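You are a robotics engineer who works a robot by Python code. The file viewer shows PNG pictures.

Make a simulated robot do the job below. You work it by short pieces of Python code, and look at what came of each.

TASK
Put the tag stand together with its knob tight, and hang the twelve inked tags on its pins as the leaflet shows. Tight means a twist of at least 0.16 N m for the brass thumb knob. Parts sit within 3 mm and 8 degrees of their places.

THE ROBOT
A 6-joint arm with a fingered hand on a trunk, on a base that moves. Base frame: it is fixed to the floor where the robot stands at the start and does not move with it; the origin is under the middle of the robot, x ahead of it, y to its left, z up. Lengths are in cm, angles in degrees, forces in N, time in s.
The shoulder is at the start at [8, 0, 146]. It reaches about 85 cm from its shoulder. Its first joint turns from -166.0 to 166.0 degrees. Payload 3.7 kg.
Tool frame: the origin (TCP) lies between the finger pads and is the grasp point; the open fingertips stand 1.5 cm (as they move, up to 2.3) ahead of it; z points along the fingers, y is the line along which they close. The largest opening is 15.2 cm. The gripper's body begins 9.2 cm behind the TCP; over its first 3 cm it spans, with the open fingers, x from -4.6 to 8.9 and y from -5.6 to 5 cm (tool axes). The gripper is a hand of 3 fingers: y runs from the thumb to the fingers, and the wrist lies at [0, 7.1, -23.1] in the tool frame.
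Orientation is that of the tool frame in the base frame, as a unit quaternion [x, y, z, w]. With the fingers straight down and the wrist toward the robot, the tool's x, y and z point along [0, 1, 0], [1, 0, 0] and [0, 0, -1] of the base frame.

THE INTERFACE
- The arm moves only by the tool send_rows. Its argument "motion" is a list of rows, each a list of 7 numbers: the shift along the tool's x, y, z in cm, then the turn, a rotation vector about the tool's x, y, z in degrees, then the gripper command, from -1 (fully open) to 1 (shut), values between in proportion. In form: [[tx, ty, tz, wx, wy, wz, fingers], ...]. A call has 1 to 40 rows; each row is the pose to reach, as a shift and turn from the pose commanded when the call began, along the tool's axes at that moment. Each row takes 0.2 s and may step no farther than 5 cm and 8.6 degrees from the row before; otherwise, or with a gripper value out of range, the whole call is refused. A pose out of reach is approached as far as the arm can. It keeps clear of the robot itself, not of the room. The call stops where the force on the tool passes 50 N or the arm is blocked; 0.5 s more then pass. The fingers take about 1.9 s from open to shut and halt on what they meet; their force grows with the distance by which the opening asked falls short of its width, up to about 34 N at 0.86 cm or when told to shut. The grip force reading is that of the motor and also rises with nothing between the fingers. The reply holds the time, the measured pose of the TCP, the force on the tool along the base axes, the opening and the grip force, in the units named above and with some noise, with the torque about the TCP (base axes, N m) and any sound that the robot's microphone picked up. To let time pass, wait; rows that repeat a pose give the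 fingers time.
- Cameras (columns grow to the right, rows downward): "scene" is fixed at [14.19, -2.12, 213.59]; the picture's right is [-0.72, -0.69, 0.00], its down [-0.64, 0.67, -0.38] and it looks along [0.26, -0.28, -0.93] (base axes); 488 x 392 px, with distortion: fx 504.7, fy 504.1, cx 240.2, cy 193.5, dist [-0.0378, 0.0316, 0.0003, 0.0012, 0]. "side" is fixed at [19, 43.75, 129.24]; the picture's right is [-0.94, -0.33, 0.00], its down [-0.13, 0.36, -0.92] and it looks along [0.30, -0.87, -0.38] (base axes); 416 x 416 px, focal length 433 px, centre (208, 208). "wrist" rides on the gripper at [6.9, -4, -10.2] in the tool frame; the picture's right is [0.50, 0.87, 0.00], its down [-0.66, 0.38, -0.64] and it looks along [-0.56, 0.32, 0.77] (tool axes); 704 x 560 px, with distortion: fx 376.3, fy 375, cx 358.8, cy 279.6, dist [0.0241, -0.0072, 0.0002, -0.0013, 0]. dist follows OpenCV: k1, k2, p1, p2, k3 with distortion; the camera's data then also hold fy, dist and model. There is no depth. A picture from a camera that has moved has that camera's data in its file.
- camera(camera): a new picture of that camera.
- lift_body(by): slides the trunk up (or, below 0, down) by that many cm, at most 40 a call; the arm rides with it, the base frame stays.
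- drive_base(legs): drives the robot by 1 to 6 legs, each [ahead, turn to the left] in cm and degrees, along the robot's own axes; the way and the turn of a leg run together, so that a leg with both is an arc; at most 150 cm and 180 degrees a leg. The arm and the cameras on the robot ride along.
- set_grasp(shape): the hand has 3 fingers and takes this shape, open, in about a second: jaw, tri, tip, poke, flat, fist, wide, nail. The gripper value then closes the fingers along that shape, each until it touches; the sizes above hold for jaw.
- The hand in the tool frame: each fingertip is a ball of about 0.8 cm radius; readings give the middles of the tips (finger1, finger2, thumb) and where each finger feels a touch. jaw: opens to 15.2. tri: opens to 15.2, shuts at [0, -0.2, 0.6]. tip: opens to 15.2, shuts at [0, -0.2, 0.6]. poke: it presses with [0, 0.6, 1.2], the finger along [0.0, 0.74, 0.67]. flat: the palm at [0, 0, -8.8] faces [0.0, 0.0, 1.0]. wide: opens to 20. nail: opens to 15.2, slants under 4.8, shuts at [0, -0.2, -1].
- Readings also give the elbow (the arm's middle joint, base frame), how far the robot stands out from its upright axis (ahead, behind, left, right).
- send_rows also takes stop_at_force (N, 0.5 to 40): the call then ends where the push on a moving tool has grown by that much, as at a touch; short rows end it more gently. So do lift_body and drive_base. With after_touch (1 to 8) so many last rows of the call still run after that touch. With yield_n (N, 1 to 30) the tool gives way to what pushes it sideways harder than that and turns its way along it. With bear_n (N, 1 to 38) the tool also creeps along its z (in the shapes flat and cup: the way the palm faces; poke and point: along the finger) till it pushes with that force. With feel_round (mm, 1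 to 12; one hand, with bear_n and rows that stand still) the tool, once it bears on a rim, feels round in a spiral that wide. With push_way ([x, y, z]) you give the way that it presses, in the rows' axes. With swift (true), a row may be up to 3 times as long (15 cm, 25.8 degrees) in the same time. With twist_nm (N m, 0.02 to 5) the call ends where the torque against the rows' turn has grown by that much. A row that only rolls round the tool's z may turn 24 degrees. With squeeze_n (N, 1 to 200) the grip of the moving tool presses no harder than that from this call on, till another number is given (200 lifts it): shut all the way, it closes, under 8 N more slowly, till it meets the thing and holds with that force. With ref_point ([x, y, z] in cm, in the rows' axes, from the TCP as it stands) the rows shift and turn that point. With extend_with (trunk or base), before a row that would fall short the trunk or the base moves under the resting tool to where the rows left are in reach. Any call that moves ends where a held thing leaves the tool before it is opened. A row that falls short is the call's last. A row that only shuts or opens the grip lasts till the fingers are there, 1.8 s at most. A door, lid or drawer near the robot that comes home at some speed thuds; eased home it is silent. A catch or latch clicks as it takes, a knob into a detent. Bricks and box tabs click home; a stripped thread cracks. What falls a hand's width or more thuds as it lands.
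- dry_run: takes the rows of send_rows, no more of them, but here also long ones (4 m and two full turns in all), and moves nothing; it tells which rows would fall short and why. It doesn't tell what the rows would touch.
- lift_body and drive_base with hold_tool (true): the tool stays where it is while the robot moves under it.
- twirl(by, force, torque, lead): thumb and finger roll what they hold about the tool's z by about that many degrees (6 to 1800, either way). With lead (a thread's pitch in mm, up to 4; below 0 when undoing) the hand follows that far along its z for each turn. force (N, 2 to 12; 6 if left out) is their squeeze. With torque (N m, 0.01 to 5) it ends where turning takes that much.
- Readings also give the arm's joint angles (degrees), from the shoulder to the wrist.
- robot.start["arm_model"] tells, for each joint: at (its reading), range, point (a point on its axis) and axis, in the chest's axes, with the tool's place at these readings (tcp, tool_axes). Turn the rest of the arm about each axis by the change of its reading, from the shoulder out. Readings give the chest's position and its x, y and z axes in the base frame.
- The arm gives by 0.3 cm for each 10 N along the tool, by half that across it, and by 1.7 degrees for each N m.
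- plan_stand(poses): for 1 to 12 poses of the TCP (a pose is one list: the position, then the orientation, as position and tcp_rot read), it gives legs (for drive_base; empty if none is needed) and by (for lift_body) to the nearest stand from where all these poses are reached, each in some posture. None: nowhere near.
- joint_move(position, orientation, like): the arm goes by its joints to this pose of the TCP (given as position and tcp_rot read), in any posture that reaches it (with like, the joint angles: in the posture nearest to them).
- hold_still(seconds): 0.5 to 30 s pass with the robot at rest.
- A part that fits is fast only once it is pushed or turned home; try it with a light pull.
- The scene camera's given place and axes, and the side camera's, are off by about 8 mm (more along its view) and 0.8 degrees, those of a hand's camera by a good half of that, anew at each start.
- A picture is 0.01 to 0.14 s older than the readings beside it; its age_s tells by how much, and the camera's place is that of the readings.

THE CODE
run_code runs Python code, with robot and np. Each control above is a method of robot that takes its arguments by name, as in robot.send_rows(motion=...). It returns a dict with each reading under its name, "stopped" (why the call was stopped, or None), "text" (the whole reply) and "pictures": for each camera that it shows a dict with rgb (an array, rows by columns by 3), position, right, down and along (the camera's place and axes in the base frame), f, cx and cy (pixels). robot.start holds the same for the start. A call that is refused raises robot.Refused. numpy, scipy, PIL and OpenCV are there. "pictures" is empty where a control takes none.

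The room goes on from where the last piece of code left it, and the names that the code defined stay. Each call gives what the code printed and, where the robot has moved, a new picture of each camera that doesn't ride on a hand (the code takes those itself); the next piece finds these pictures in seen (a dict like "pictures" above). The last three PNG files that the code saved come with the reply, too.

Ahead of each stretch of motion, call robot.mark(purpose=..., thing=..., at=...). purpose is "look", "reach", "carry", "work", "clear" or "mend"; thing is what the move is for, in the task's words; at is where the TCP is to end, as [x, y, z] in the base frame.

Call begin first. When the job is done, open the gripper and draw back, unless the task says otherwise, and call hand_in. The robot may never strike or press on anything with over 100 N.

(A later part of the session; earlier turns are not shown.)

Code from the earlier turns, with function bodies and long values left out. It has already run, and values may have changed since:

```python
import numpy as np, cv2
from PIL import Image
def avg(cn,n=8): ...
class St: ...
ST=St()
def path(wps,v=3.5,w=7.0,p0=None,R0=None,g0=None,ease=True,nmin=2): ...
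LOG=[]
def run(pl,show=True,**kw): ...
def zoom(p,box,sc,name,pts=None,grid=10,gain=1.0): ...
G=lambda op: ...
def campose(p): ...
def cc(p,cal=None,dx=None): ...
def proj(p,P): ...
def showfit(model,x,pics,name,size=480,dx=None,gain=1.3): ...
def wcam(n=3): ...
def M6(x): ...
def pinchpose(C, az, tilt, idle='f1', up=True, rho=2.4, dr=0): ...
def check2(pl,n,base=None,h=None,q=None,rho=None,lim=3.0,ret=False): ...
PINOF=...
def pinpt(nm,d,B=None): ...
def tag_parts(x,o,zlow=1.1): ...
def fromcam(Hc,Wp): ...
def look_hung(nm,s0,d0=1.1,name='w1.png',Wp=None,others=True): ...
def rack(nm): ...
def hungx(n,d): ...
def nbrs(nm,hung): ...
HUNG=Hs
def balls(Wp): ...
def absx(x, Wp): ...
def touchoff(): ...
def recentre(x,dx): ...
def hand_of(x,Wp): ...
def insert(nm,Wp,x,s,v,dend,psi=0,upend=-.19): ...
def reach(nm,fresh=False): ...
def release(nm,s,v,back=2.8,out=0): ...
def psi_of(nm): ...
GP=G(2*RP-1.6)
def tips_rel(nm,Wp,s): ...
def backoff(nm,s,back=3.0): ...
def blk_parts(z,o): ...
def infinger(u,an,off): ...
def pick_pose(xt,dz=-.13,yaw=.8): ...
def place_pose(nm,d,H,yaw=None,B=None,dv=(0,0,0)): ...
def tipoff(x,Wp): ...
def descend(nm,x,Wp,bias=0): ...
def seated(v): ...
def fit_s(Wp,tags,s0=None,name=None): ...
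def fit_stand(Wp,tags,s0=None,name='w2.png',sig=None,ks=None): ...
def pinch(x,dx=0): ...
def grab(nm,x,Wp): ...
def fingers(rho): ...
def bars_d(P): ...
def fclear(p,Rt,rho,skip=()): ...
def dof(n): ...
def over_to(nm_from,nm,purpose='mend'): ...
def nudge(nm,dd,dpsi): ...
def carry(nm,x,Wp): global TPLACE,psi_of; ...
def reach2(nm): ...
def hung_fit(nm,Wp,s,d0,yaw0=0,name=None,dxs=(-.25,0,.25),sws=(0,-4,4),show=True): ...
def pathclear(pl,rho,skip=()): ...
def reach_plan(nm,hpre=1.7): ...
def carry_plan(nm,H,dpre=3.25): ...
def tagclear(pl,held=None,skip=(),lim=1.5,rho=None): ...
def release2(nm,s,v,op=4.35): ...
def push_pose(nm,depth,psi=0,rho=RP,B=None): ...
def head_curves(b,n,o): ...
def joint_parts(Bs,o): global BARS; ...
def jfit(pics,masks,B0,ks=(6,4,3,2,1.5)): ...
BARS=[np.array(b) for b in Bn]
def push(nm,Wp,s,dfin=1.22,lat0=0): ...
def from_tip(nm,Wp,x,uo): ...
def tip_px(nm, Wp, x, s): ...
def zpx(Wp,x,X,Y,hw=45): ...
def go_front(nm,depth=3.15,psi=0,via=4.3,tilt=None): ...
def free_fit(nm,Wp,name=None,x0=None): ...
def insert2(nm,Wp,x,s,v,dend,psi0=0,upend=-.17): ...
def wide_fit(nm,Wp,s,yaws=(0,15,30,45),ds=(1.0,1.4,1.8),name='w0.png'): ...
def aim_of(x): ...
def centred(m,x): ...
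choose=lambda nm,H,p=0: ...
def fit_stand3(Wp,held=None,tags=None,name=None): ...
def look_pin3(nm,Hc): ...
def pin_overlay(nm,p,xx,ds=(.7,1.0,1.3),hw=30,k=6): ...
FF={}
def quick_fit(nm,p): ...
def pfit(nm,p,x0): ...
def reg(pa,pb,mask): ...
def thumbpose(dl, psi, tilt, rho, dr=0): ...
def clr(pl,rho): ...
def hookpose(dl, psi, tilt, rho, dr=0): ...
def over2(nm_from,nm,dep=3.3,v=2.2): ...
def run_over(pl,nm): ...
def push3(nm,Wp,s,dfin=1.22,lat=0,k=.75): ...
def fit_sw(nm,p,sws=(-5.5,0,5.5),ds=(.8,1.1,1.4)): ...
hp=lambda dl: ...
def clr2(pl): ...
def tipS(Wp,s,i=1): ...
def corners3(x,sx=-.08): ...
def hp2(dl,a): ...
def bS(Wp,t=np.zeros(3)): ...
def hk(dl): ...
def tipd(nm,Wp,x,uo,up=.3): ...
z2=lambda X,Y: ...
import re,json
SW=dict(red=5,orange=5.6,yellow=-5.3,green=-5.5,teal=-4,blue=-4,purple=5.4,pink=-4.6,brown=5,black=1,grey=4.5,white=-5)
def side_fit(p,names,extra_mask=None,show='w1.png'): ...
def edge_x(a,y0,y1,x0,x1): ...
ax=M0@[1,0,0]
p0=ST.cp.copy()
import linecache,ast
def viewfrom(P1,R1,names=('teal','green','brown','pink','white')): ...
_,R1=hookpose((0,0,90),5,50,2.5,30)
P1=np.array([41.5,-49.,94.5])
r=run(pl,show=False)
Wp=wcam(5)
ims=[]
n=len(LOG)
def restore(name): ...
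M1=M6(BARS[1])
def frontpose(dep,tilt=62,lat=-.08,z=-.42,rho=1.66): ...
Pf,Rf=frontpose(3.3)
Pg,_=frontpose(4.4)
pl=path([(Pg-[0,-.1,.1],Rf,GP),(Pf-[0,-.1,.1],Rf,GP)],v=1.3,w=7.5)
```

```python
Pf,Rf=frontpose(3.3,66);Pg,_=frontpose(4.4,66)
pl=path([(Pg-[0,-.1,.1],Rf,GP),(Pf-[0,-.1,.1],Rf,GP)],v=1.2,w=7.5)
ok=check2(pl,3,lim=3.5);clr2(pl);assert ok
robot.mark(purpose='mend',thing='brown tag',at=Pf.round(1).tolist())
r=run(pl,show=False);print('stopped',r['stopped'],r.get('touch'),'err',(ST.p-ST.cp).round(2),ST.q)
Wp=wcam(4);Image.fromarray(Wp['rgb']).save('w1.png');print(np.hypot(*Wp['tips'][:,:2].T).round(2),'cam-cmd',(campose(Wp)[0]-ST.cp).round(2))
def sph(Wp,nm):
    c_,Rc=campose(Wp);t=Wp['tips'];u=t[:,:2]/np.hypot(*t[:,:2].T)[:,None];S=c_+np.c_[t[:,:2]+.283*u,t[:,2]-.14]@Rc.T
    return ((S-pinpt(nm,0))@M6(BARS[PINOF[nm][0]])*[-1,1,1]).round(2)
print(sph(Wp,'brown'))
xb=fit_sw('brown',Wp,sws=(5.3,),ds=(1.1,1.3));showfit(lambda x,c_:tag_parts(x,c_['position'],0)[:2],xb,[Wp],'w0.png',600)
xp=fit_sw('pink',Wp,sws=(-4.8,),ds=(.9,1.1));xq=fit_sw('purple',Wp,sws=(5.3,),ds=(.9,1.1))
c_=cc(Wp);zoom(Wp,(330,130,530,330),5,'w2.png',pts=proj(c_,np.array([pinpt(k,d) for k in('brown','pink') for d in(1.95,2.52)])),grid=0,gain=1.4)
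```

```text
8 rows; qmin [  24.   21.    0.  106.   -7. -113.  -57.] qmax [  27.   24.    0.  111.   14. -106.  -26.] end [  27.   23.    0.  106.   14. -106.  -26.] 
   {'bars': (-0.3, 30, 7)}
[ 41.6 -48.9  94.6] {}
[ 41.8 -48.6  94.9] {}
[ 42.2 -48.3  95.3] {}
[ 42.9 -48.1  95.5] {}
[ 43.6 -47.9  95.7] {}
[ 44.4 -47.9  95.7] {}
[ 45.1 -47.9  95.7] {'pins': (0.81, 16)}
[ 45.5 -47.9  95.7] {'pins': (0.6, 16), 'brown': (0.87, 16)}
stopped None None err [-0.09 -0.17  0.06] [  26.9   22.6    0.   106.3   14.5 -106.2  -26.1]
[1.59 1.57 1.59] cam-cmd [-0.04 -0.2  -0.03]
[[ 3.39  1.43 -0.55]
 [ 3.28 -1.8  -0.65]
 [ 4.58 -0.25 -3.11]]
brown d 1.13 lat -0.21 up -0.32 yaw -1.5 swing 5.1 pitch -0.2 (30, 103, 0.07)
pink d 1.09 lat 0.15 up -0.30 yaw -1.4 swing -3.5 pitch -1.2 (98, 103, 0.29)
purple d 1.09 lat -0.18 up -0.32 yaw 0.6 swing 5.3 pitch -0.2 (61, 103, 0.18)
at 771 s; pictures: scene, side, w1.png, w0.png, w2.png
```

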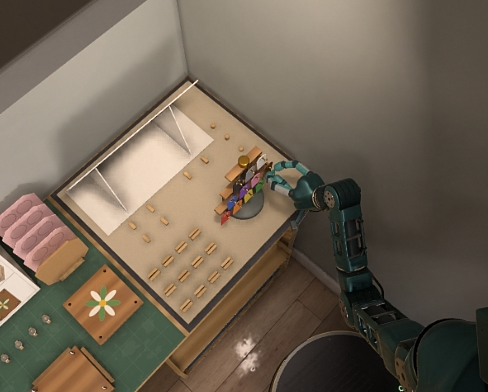

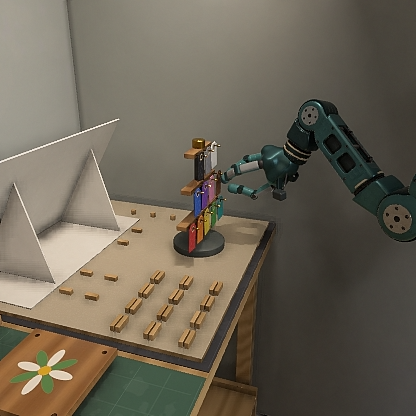

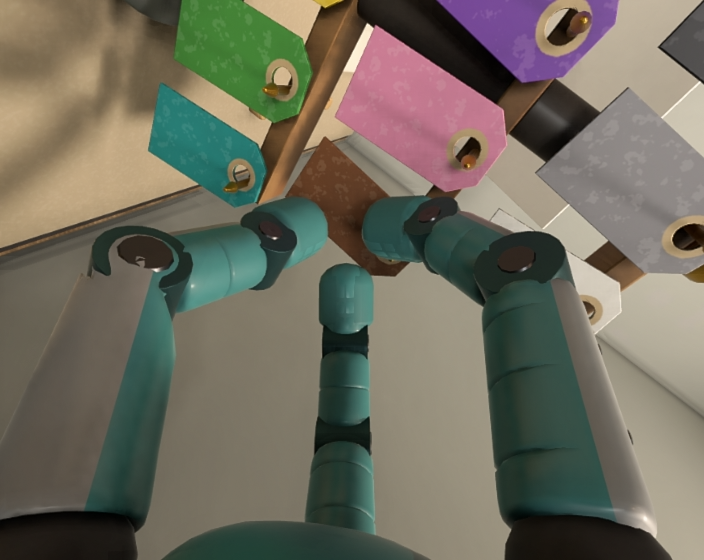

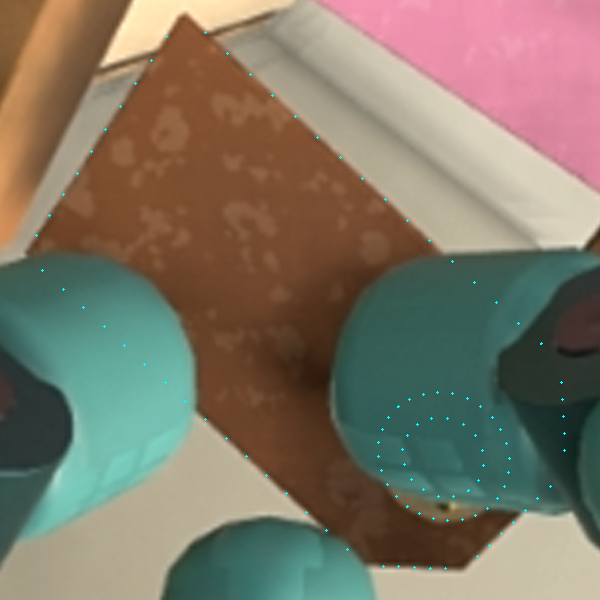

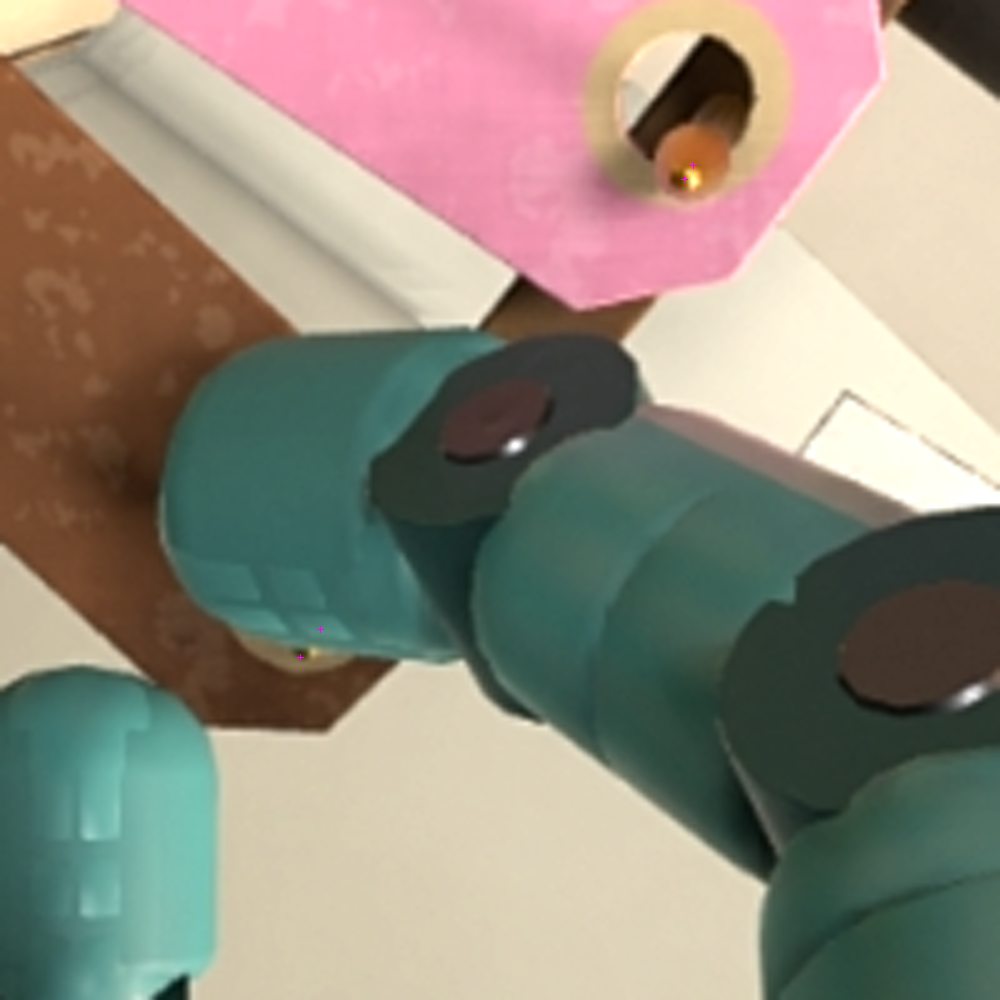

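```python
p0=ST.cp.copy();d_=np.array([1.23,.05,.2])
pl=[(p0+M1@(d_*[a,b,b]),ST.cR,GP) for a,b in((.18,.7),(.42,1),(.63,1),(.8,1),(.92,1),(1,1))]
robot.mark(purpose='mend',thing='brown tag',at=pl[-1][0].round(1).tolist())
r=run(pl,show=False);print('stopped',r['stopped'],r.get('touch'),'err',(ST.p-ST.cp).round(2))
Wp=wcam(4);Image.fromarray(Wp['rgb']).save('w1.png');print(np.hypot(*Wp['tips'][:,:2].T).round(2),'cam-cmd',(campose(Wp)[0]-ST.cp).round(2));print(sph(Wp,'brown'))
xb=fit_sw('brown',Wp,sws=(5.3,),ds=(.9,1.1));showfit(lambda x,c_:tag_parts(x,c_['position'],0)[:2],xb,[Wp],'w0.png',600)
xp=fit_sw('pink',Wp,sws=(-4.8,),ds=(.9,1.1))
ims=[]
for nm,i in (('teal',-2),('green',-2),('teal',-1),('green',-1)):
    xx=fit_sw(nm,LOG[i],sws=(-5.5,),ds=(.8,1.1));ims.append(pin_overlay(nm,LOG[i],xx,hw=24,k=7))
ims.append(pin_overlay('brown',Wp,xb,hw=24,k=7));ims.append(pin_overlay('pink',Wp,xp,hw=24,k=7))
Image.fromarray(np.vstack([np.hstack(ims[i*3:i*3+3]) for i in range(2)])).save('w2.png')
```

```text
stopped None None err [-0.07 -0.13  0.09]
[1.59 1.57 1.59] cam-cmd [-0.17 -0.13  0.01]
[[ 2.29  1.54 -0.31]
 [ 2.18 -1.69 -0.41]
 [ 3.49 -0.14 -2.86]]
brown d 0.97 lat -0.27 up -0.36 yaw -1.2 swing 5.4 pitch -4.0 (42, 103, 0.12)
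pink d 1.25 lat 0.13 up -0.34 yaw -0.6 swing -3.1 pitch -0.9 (101, 103, 0.29)
teal d 0.92 lat 0.30 up -0.25 yaw -1.6 swing -6.0 pitch -1.4 (93, 103, 0.12)
green d 0.84 lat 0.24 up -0.29 yaw 2.3 swing -6.0 pitch -0.7 (84, 103, 0.09)
teal d 0.95 lat 0.19 up -0.35 yaw -2.0 swing -5.6 pitch -0.4 (94, 103, 0.08)
green d 1.01 lat 0.23 up -0.32 yaw 1.9 swing -5.8 pitch -0.4 (84, 103, 0.12)
at 773 s; pictures: scene, side, w1.png, w0.png, w2.png
```

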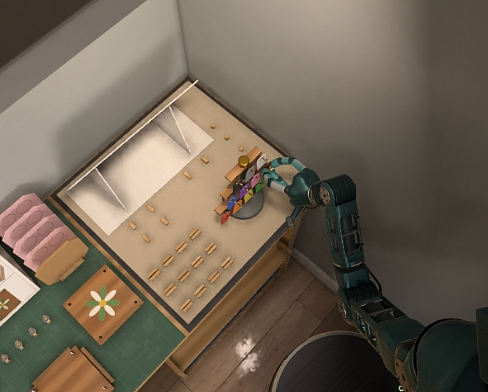

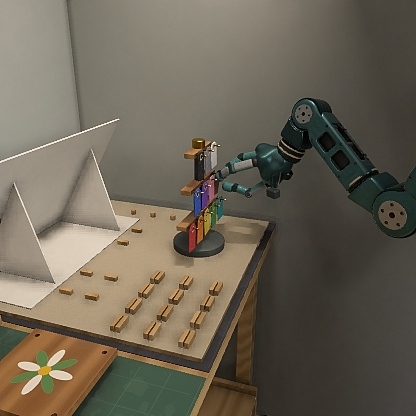

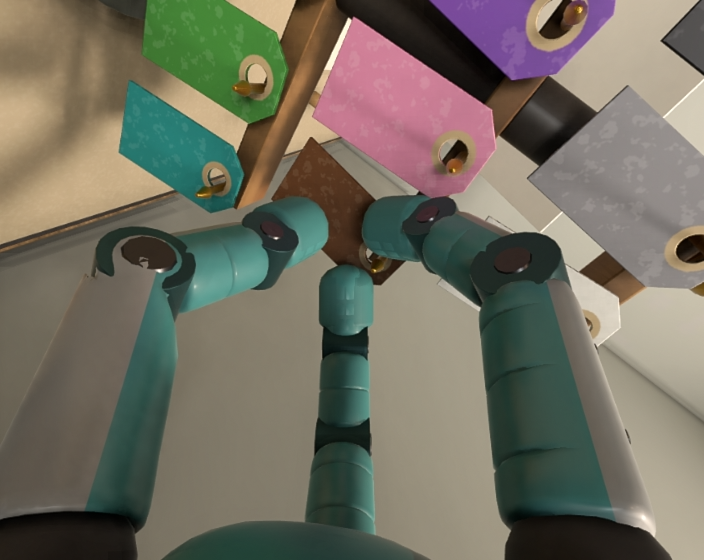

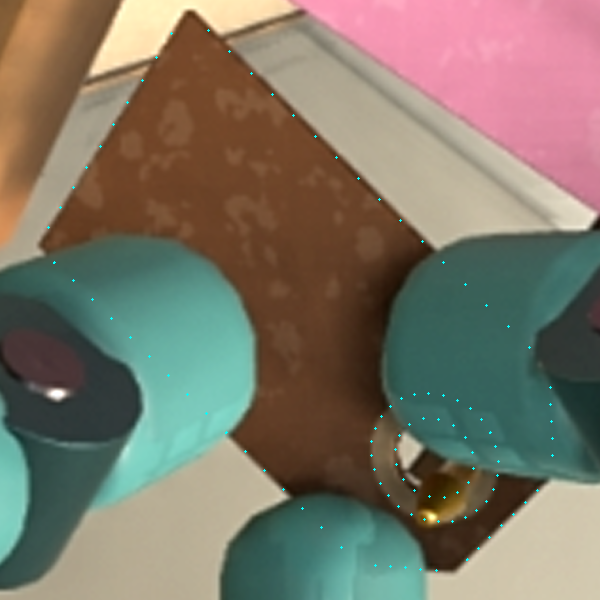

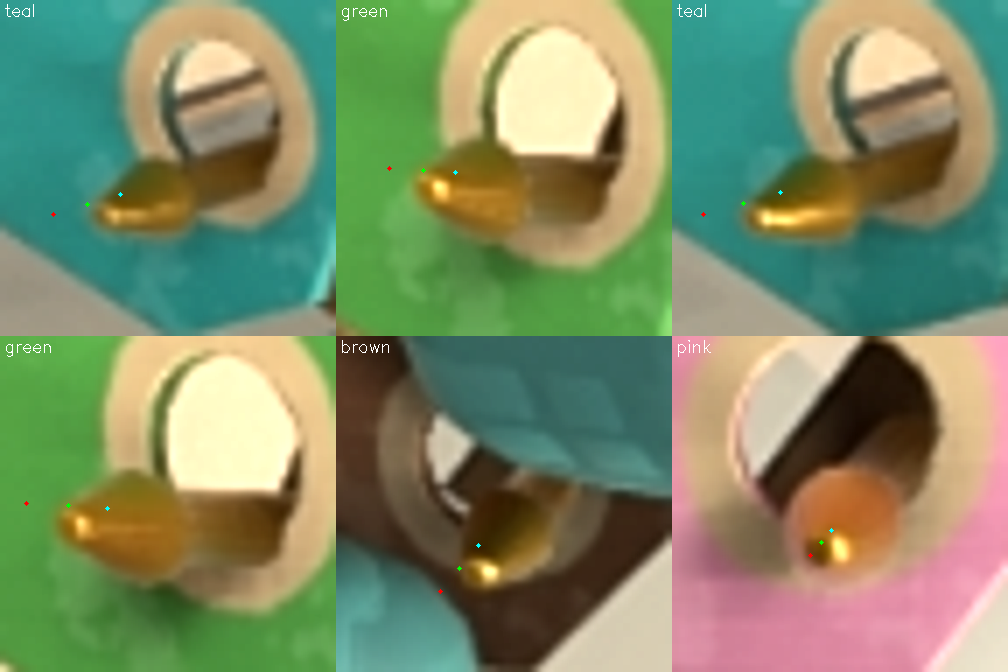

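```python
HUNG['brown']=np.r_[pinpt('brown',.95)+[0,-.17,-.28],BARS[1][3],5,0]
ax=M1@[1,0,0];p0=ST.cp.copy();P1=np.array([35.5,-46.5,96.0])
_,R1=pinchpose([0,0,0],BARS[1][3]+1.0,72,'th',up=False,rho=2)
pl=[(p0-ax*.35,ST.cR,GP),(p0-ax*1.0,ST.cR,GP)]+path([(p0-ax*3.0,None,G(3)),(P1,R1,-1)],v=1.6,p0=p0-ax*1.0)
ok=check2(pl,3,lim=5);clr2(pl);assert ok
```

```text
14 rows; qmin [  26.    6.    0.  105.   14. -109.  -31.] qmax [  37.   24.    0.  126.   22. -105.  -26.] end [  37.    6.    0.  126.   22. -107.  -31.] 
   {'post': (4.4, 29, 0), 'bars': (-1.0, 30, 0)}
[ 46.4 -47.9  95.9] {'pins': (0.33, 16), 'pink': (0.88, 0), 'brown': (0.36, 16)}
[ 45.8 -47.8  95.9] {'pins': (0.42, 16), 'brown': (1.01, 16)}
[ 45.2 -47.8  95.9] {'pins': (0.76, 16)}
[ 44.1 -47.8  95.9] {}
[ 42.9 -47.8  95.9] {}
[ 41.7 -47.7  95.9] {}
[ 40.6 -47.6  95.9] {}
[ 39.5 -47.5  95.9] {}
[ 38.5 -47.4  95.9] {}
[ 37.6 -47.2  96. ] {}
[ 36.8 -47.   96. ] {}
[ 36.1 -46.8  96. ] {}
[ 35.7 -46.6  96. ] {}
[ 35.5 -46.5  96. ] {}
at 773 s; pictures: none, as the robot has not moved
```

```python
robot.mark(purpose='clear',thing='brown tag',at=P1.tolist())
r=run(pl,show=False);print('stopped',r['stopped'],r.get('touch'),'err',(ST.p-ST.cp).round(2),r['opening'])
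Wp=wcam(5);Image.fromarray(Wp['rgb']).save('w1.png')
Sd6=avg('side',16);zoom(Sd6,(178,132,236,256),9,'w2.png',grid=0,gain=1.4)
for nm in PINOF:
    u=proj(cc(Wp),pinpt(nm,1)[None])[0]
    if 10<u[0]<694 and 10<u[1]<550: FF[nm,len(LOG)-1]=fit_sw(nm,Wp,sws=(SW[nm],) if nm not in('teal','black','blue') else (-5,0,5),ds=(.8,1.15))
```

```text
stopped None None err [-0.15 -0.09  0.18] 10.55
yellow d 0.77 lat 0.28 up -0.39 yaw 1.2 swing -5.5 pitch 0.2 (58, 103, 0.1)
green d 0.82 lat 0.29 up -0.38 yaw 1.2 swing -5.7 pitch -1.1 (101, 103, 0.08)
teal d 0.80 lat 0.28 up -0.39 yaw -2.3 swing -5.7 pitch -1.4 (101, 103, 0.09)
purple d 1.17 lat -0.11 up -0.40 yaw 1.0 swing 5.2 pitch -2.1 (85, 103, 0.13)
pink d 1.08 lat 0.20 up -0.37 yaw -4.1 swing -3.1 pitch -1.5 (98, 103, 0.3)
brown d 0.79 lat -0.19 up -0.39 yaw -1.9 swing 5.6 pitch -0.2 (102, 103, 0.06)
black d 1.18 lat -0.06 up -0.38 yaw 3.9 swing 1.0 pitch 1.0 (66, 103, 0.04)
grey d 1.14 lat -0.21 up -0.39 yaw 0.2 swing 4.5 pitch -0.0 (20, 103, 0.03)
white d 0.53 lat 0.19 up -0.39 yaw 1.3 swing -5.3 pitch -0.1 (64, 103, 0.09)
at 777 s; pictures: scene, side, w1.png, w2.png
```

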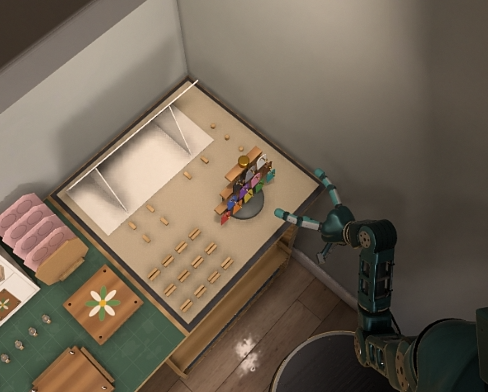

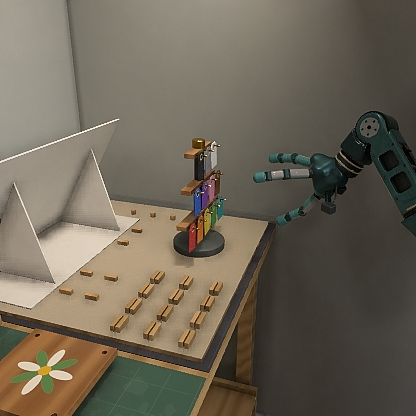

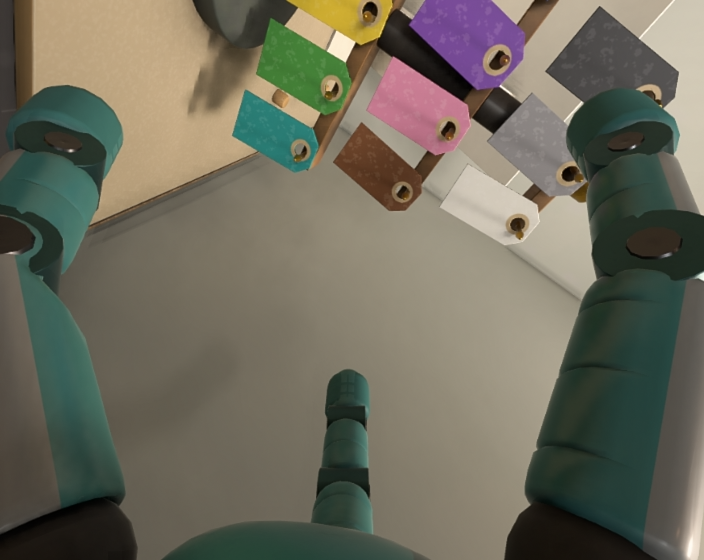

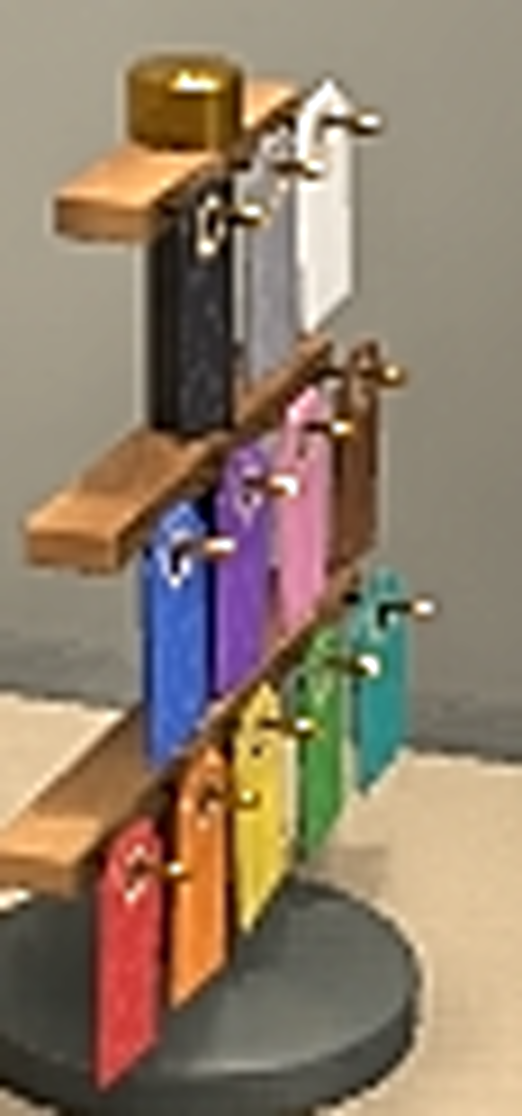

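```python
showfit(lambda x,c_:tag_parts(x,c_['position'],0)[:2],FF['pink',len(LOG)-1],[Wp],'w0.png',800)
zoom(Sd6,(186,136,230,200),18,'w1.png',grid=0,gain=1.4)
zoom(Sd6,(182,188,232,256),17,'w2.png',grid=0,gain=1.4)
print(np.hypot(*np.array(ST.r['fingertips'])[:,:2].T),ST.g)
```

```text
[6.07275885 6.06163344 6.1506585 ] -1.0
at 777 s; pictures: w0.png, w1.png, w2.png
```

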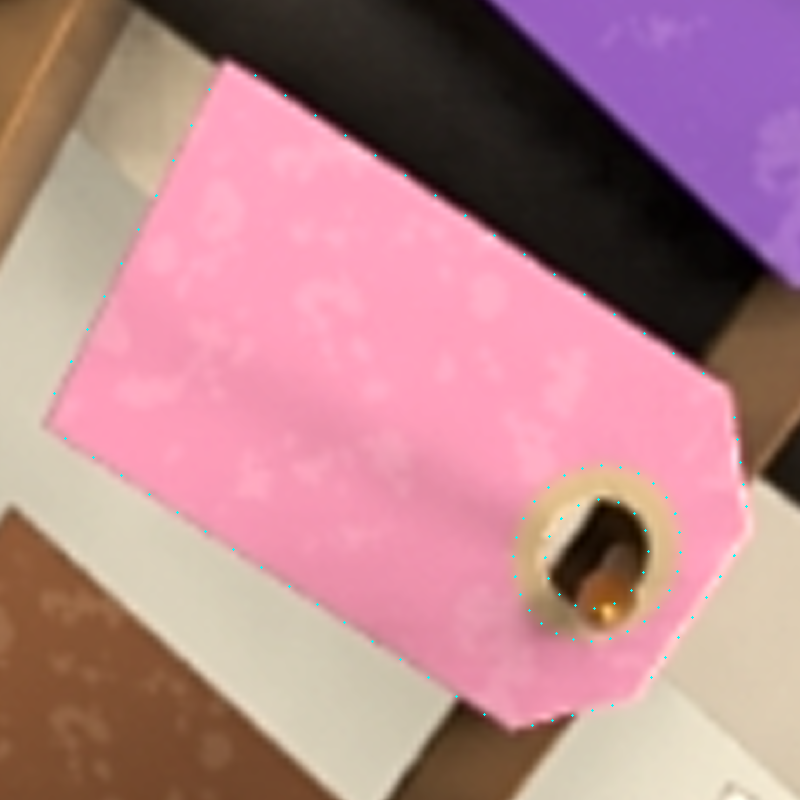

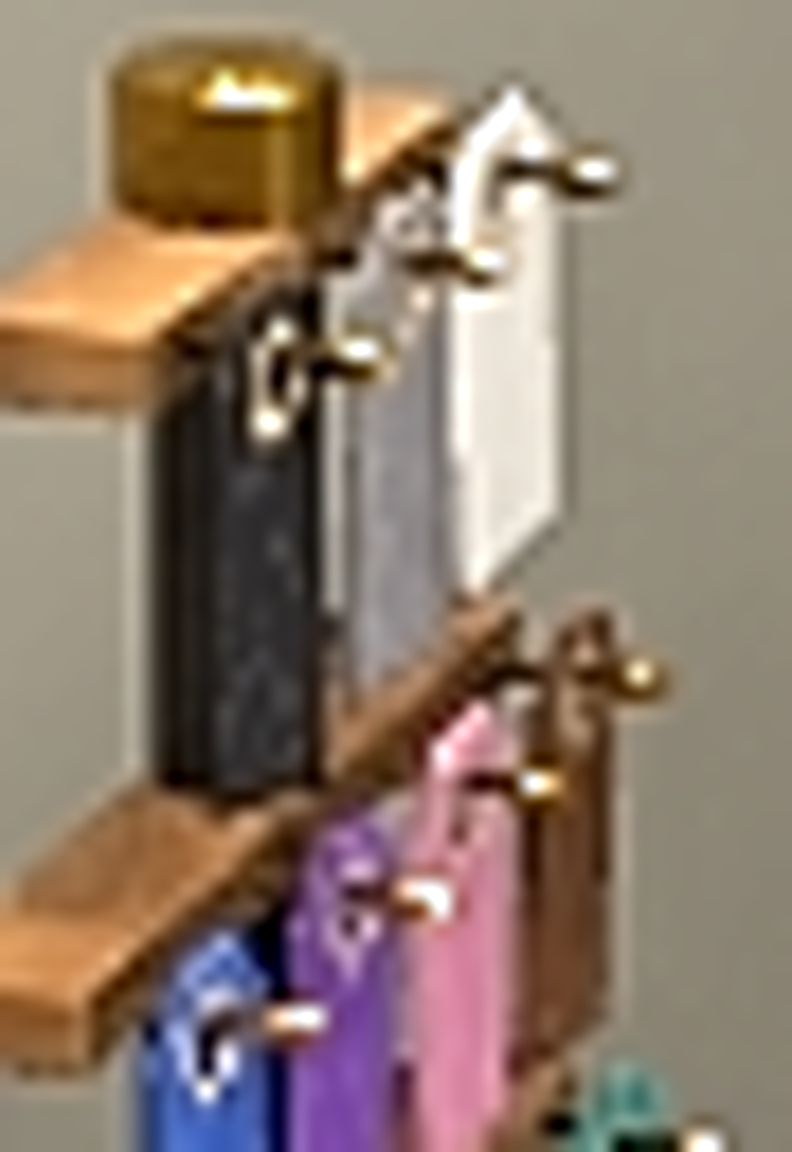

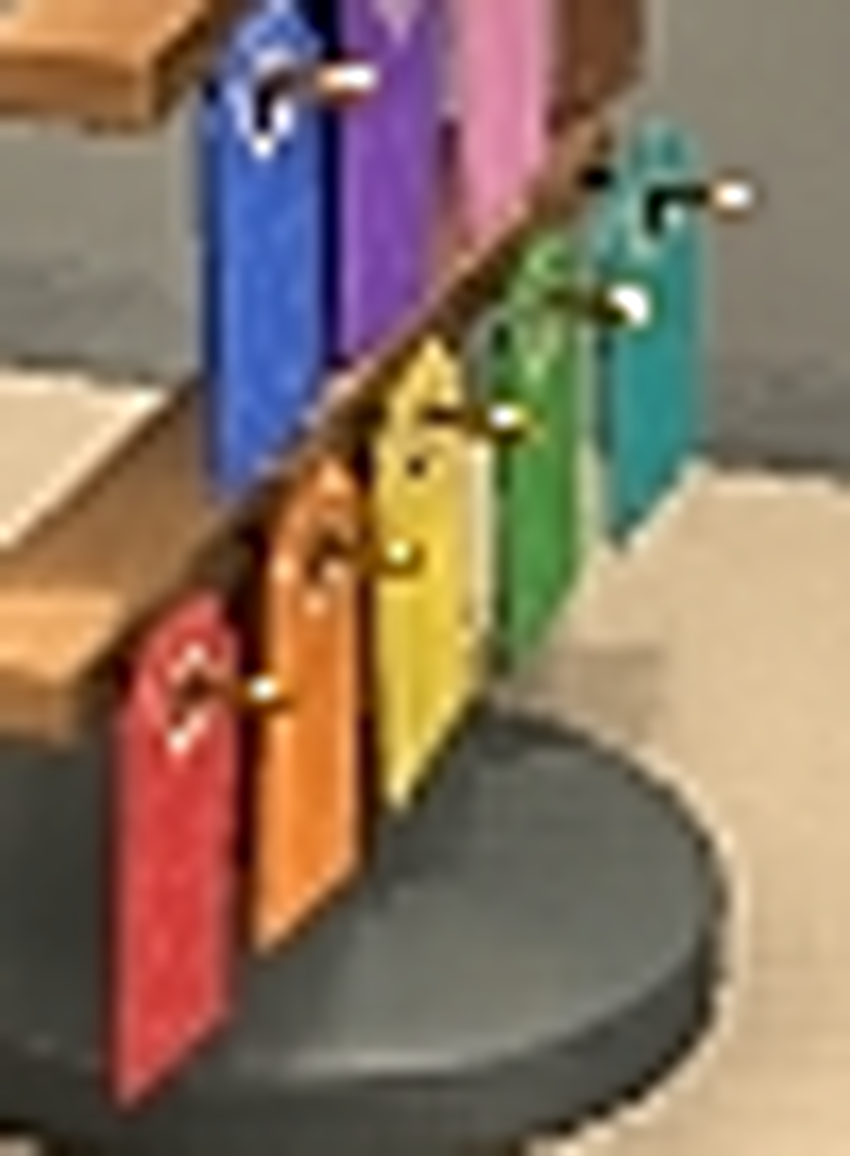

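Request:
hand_in()

```text
Handed in.
```

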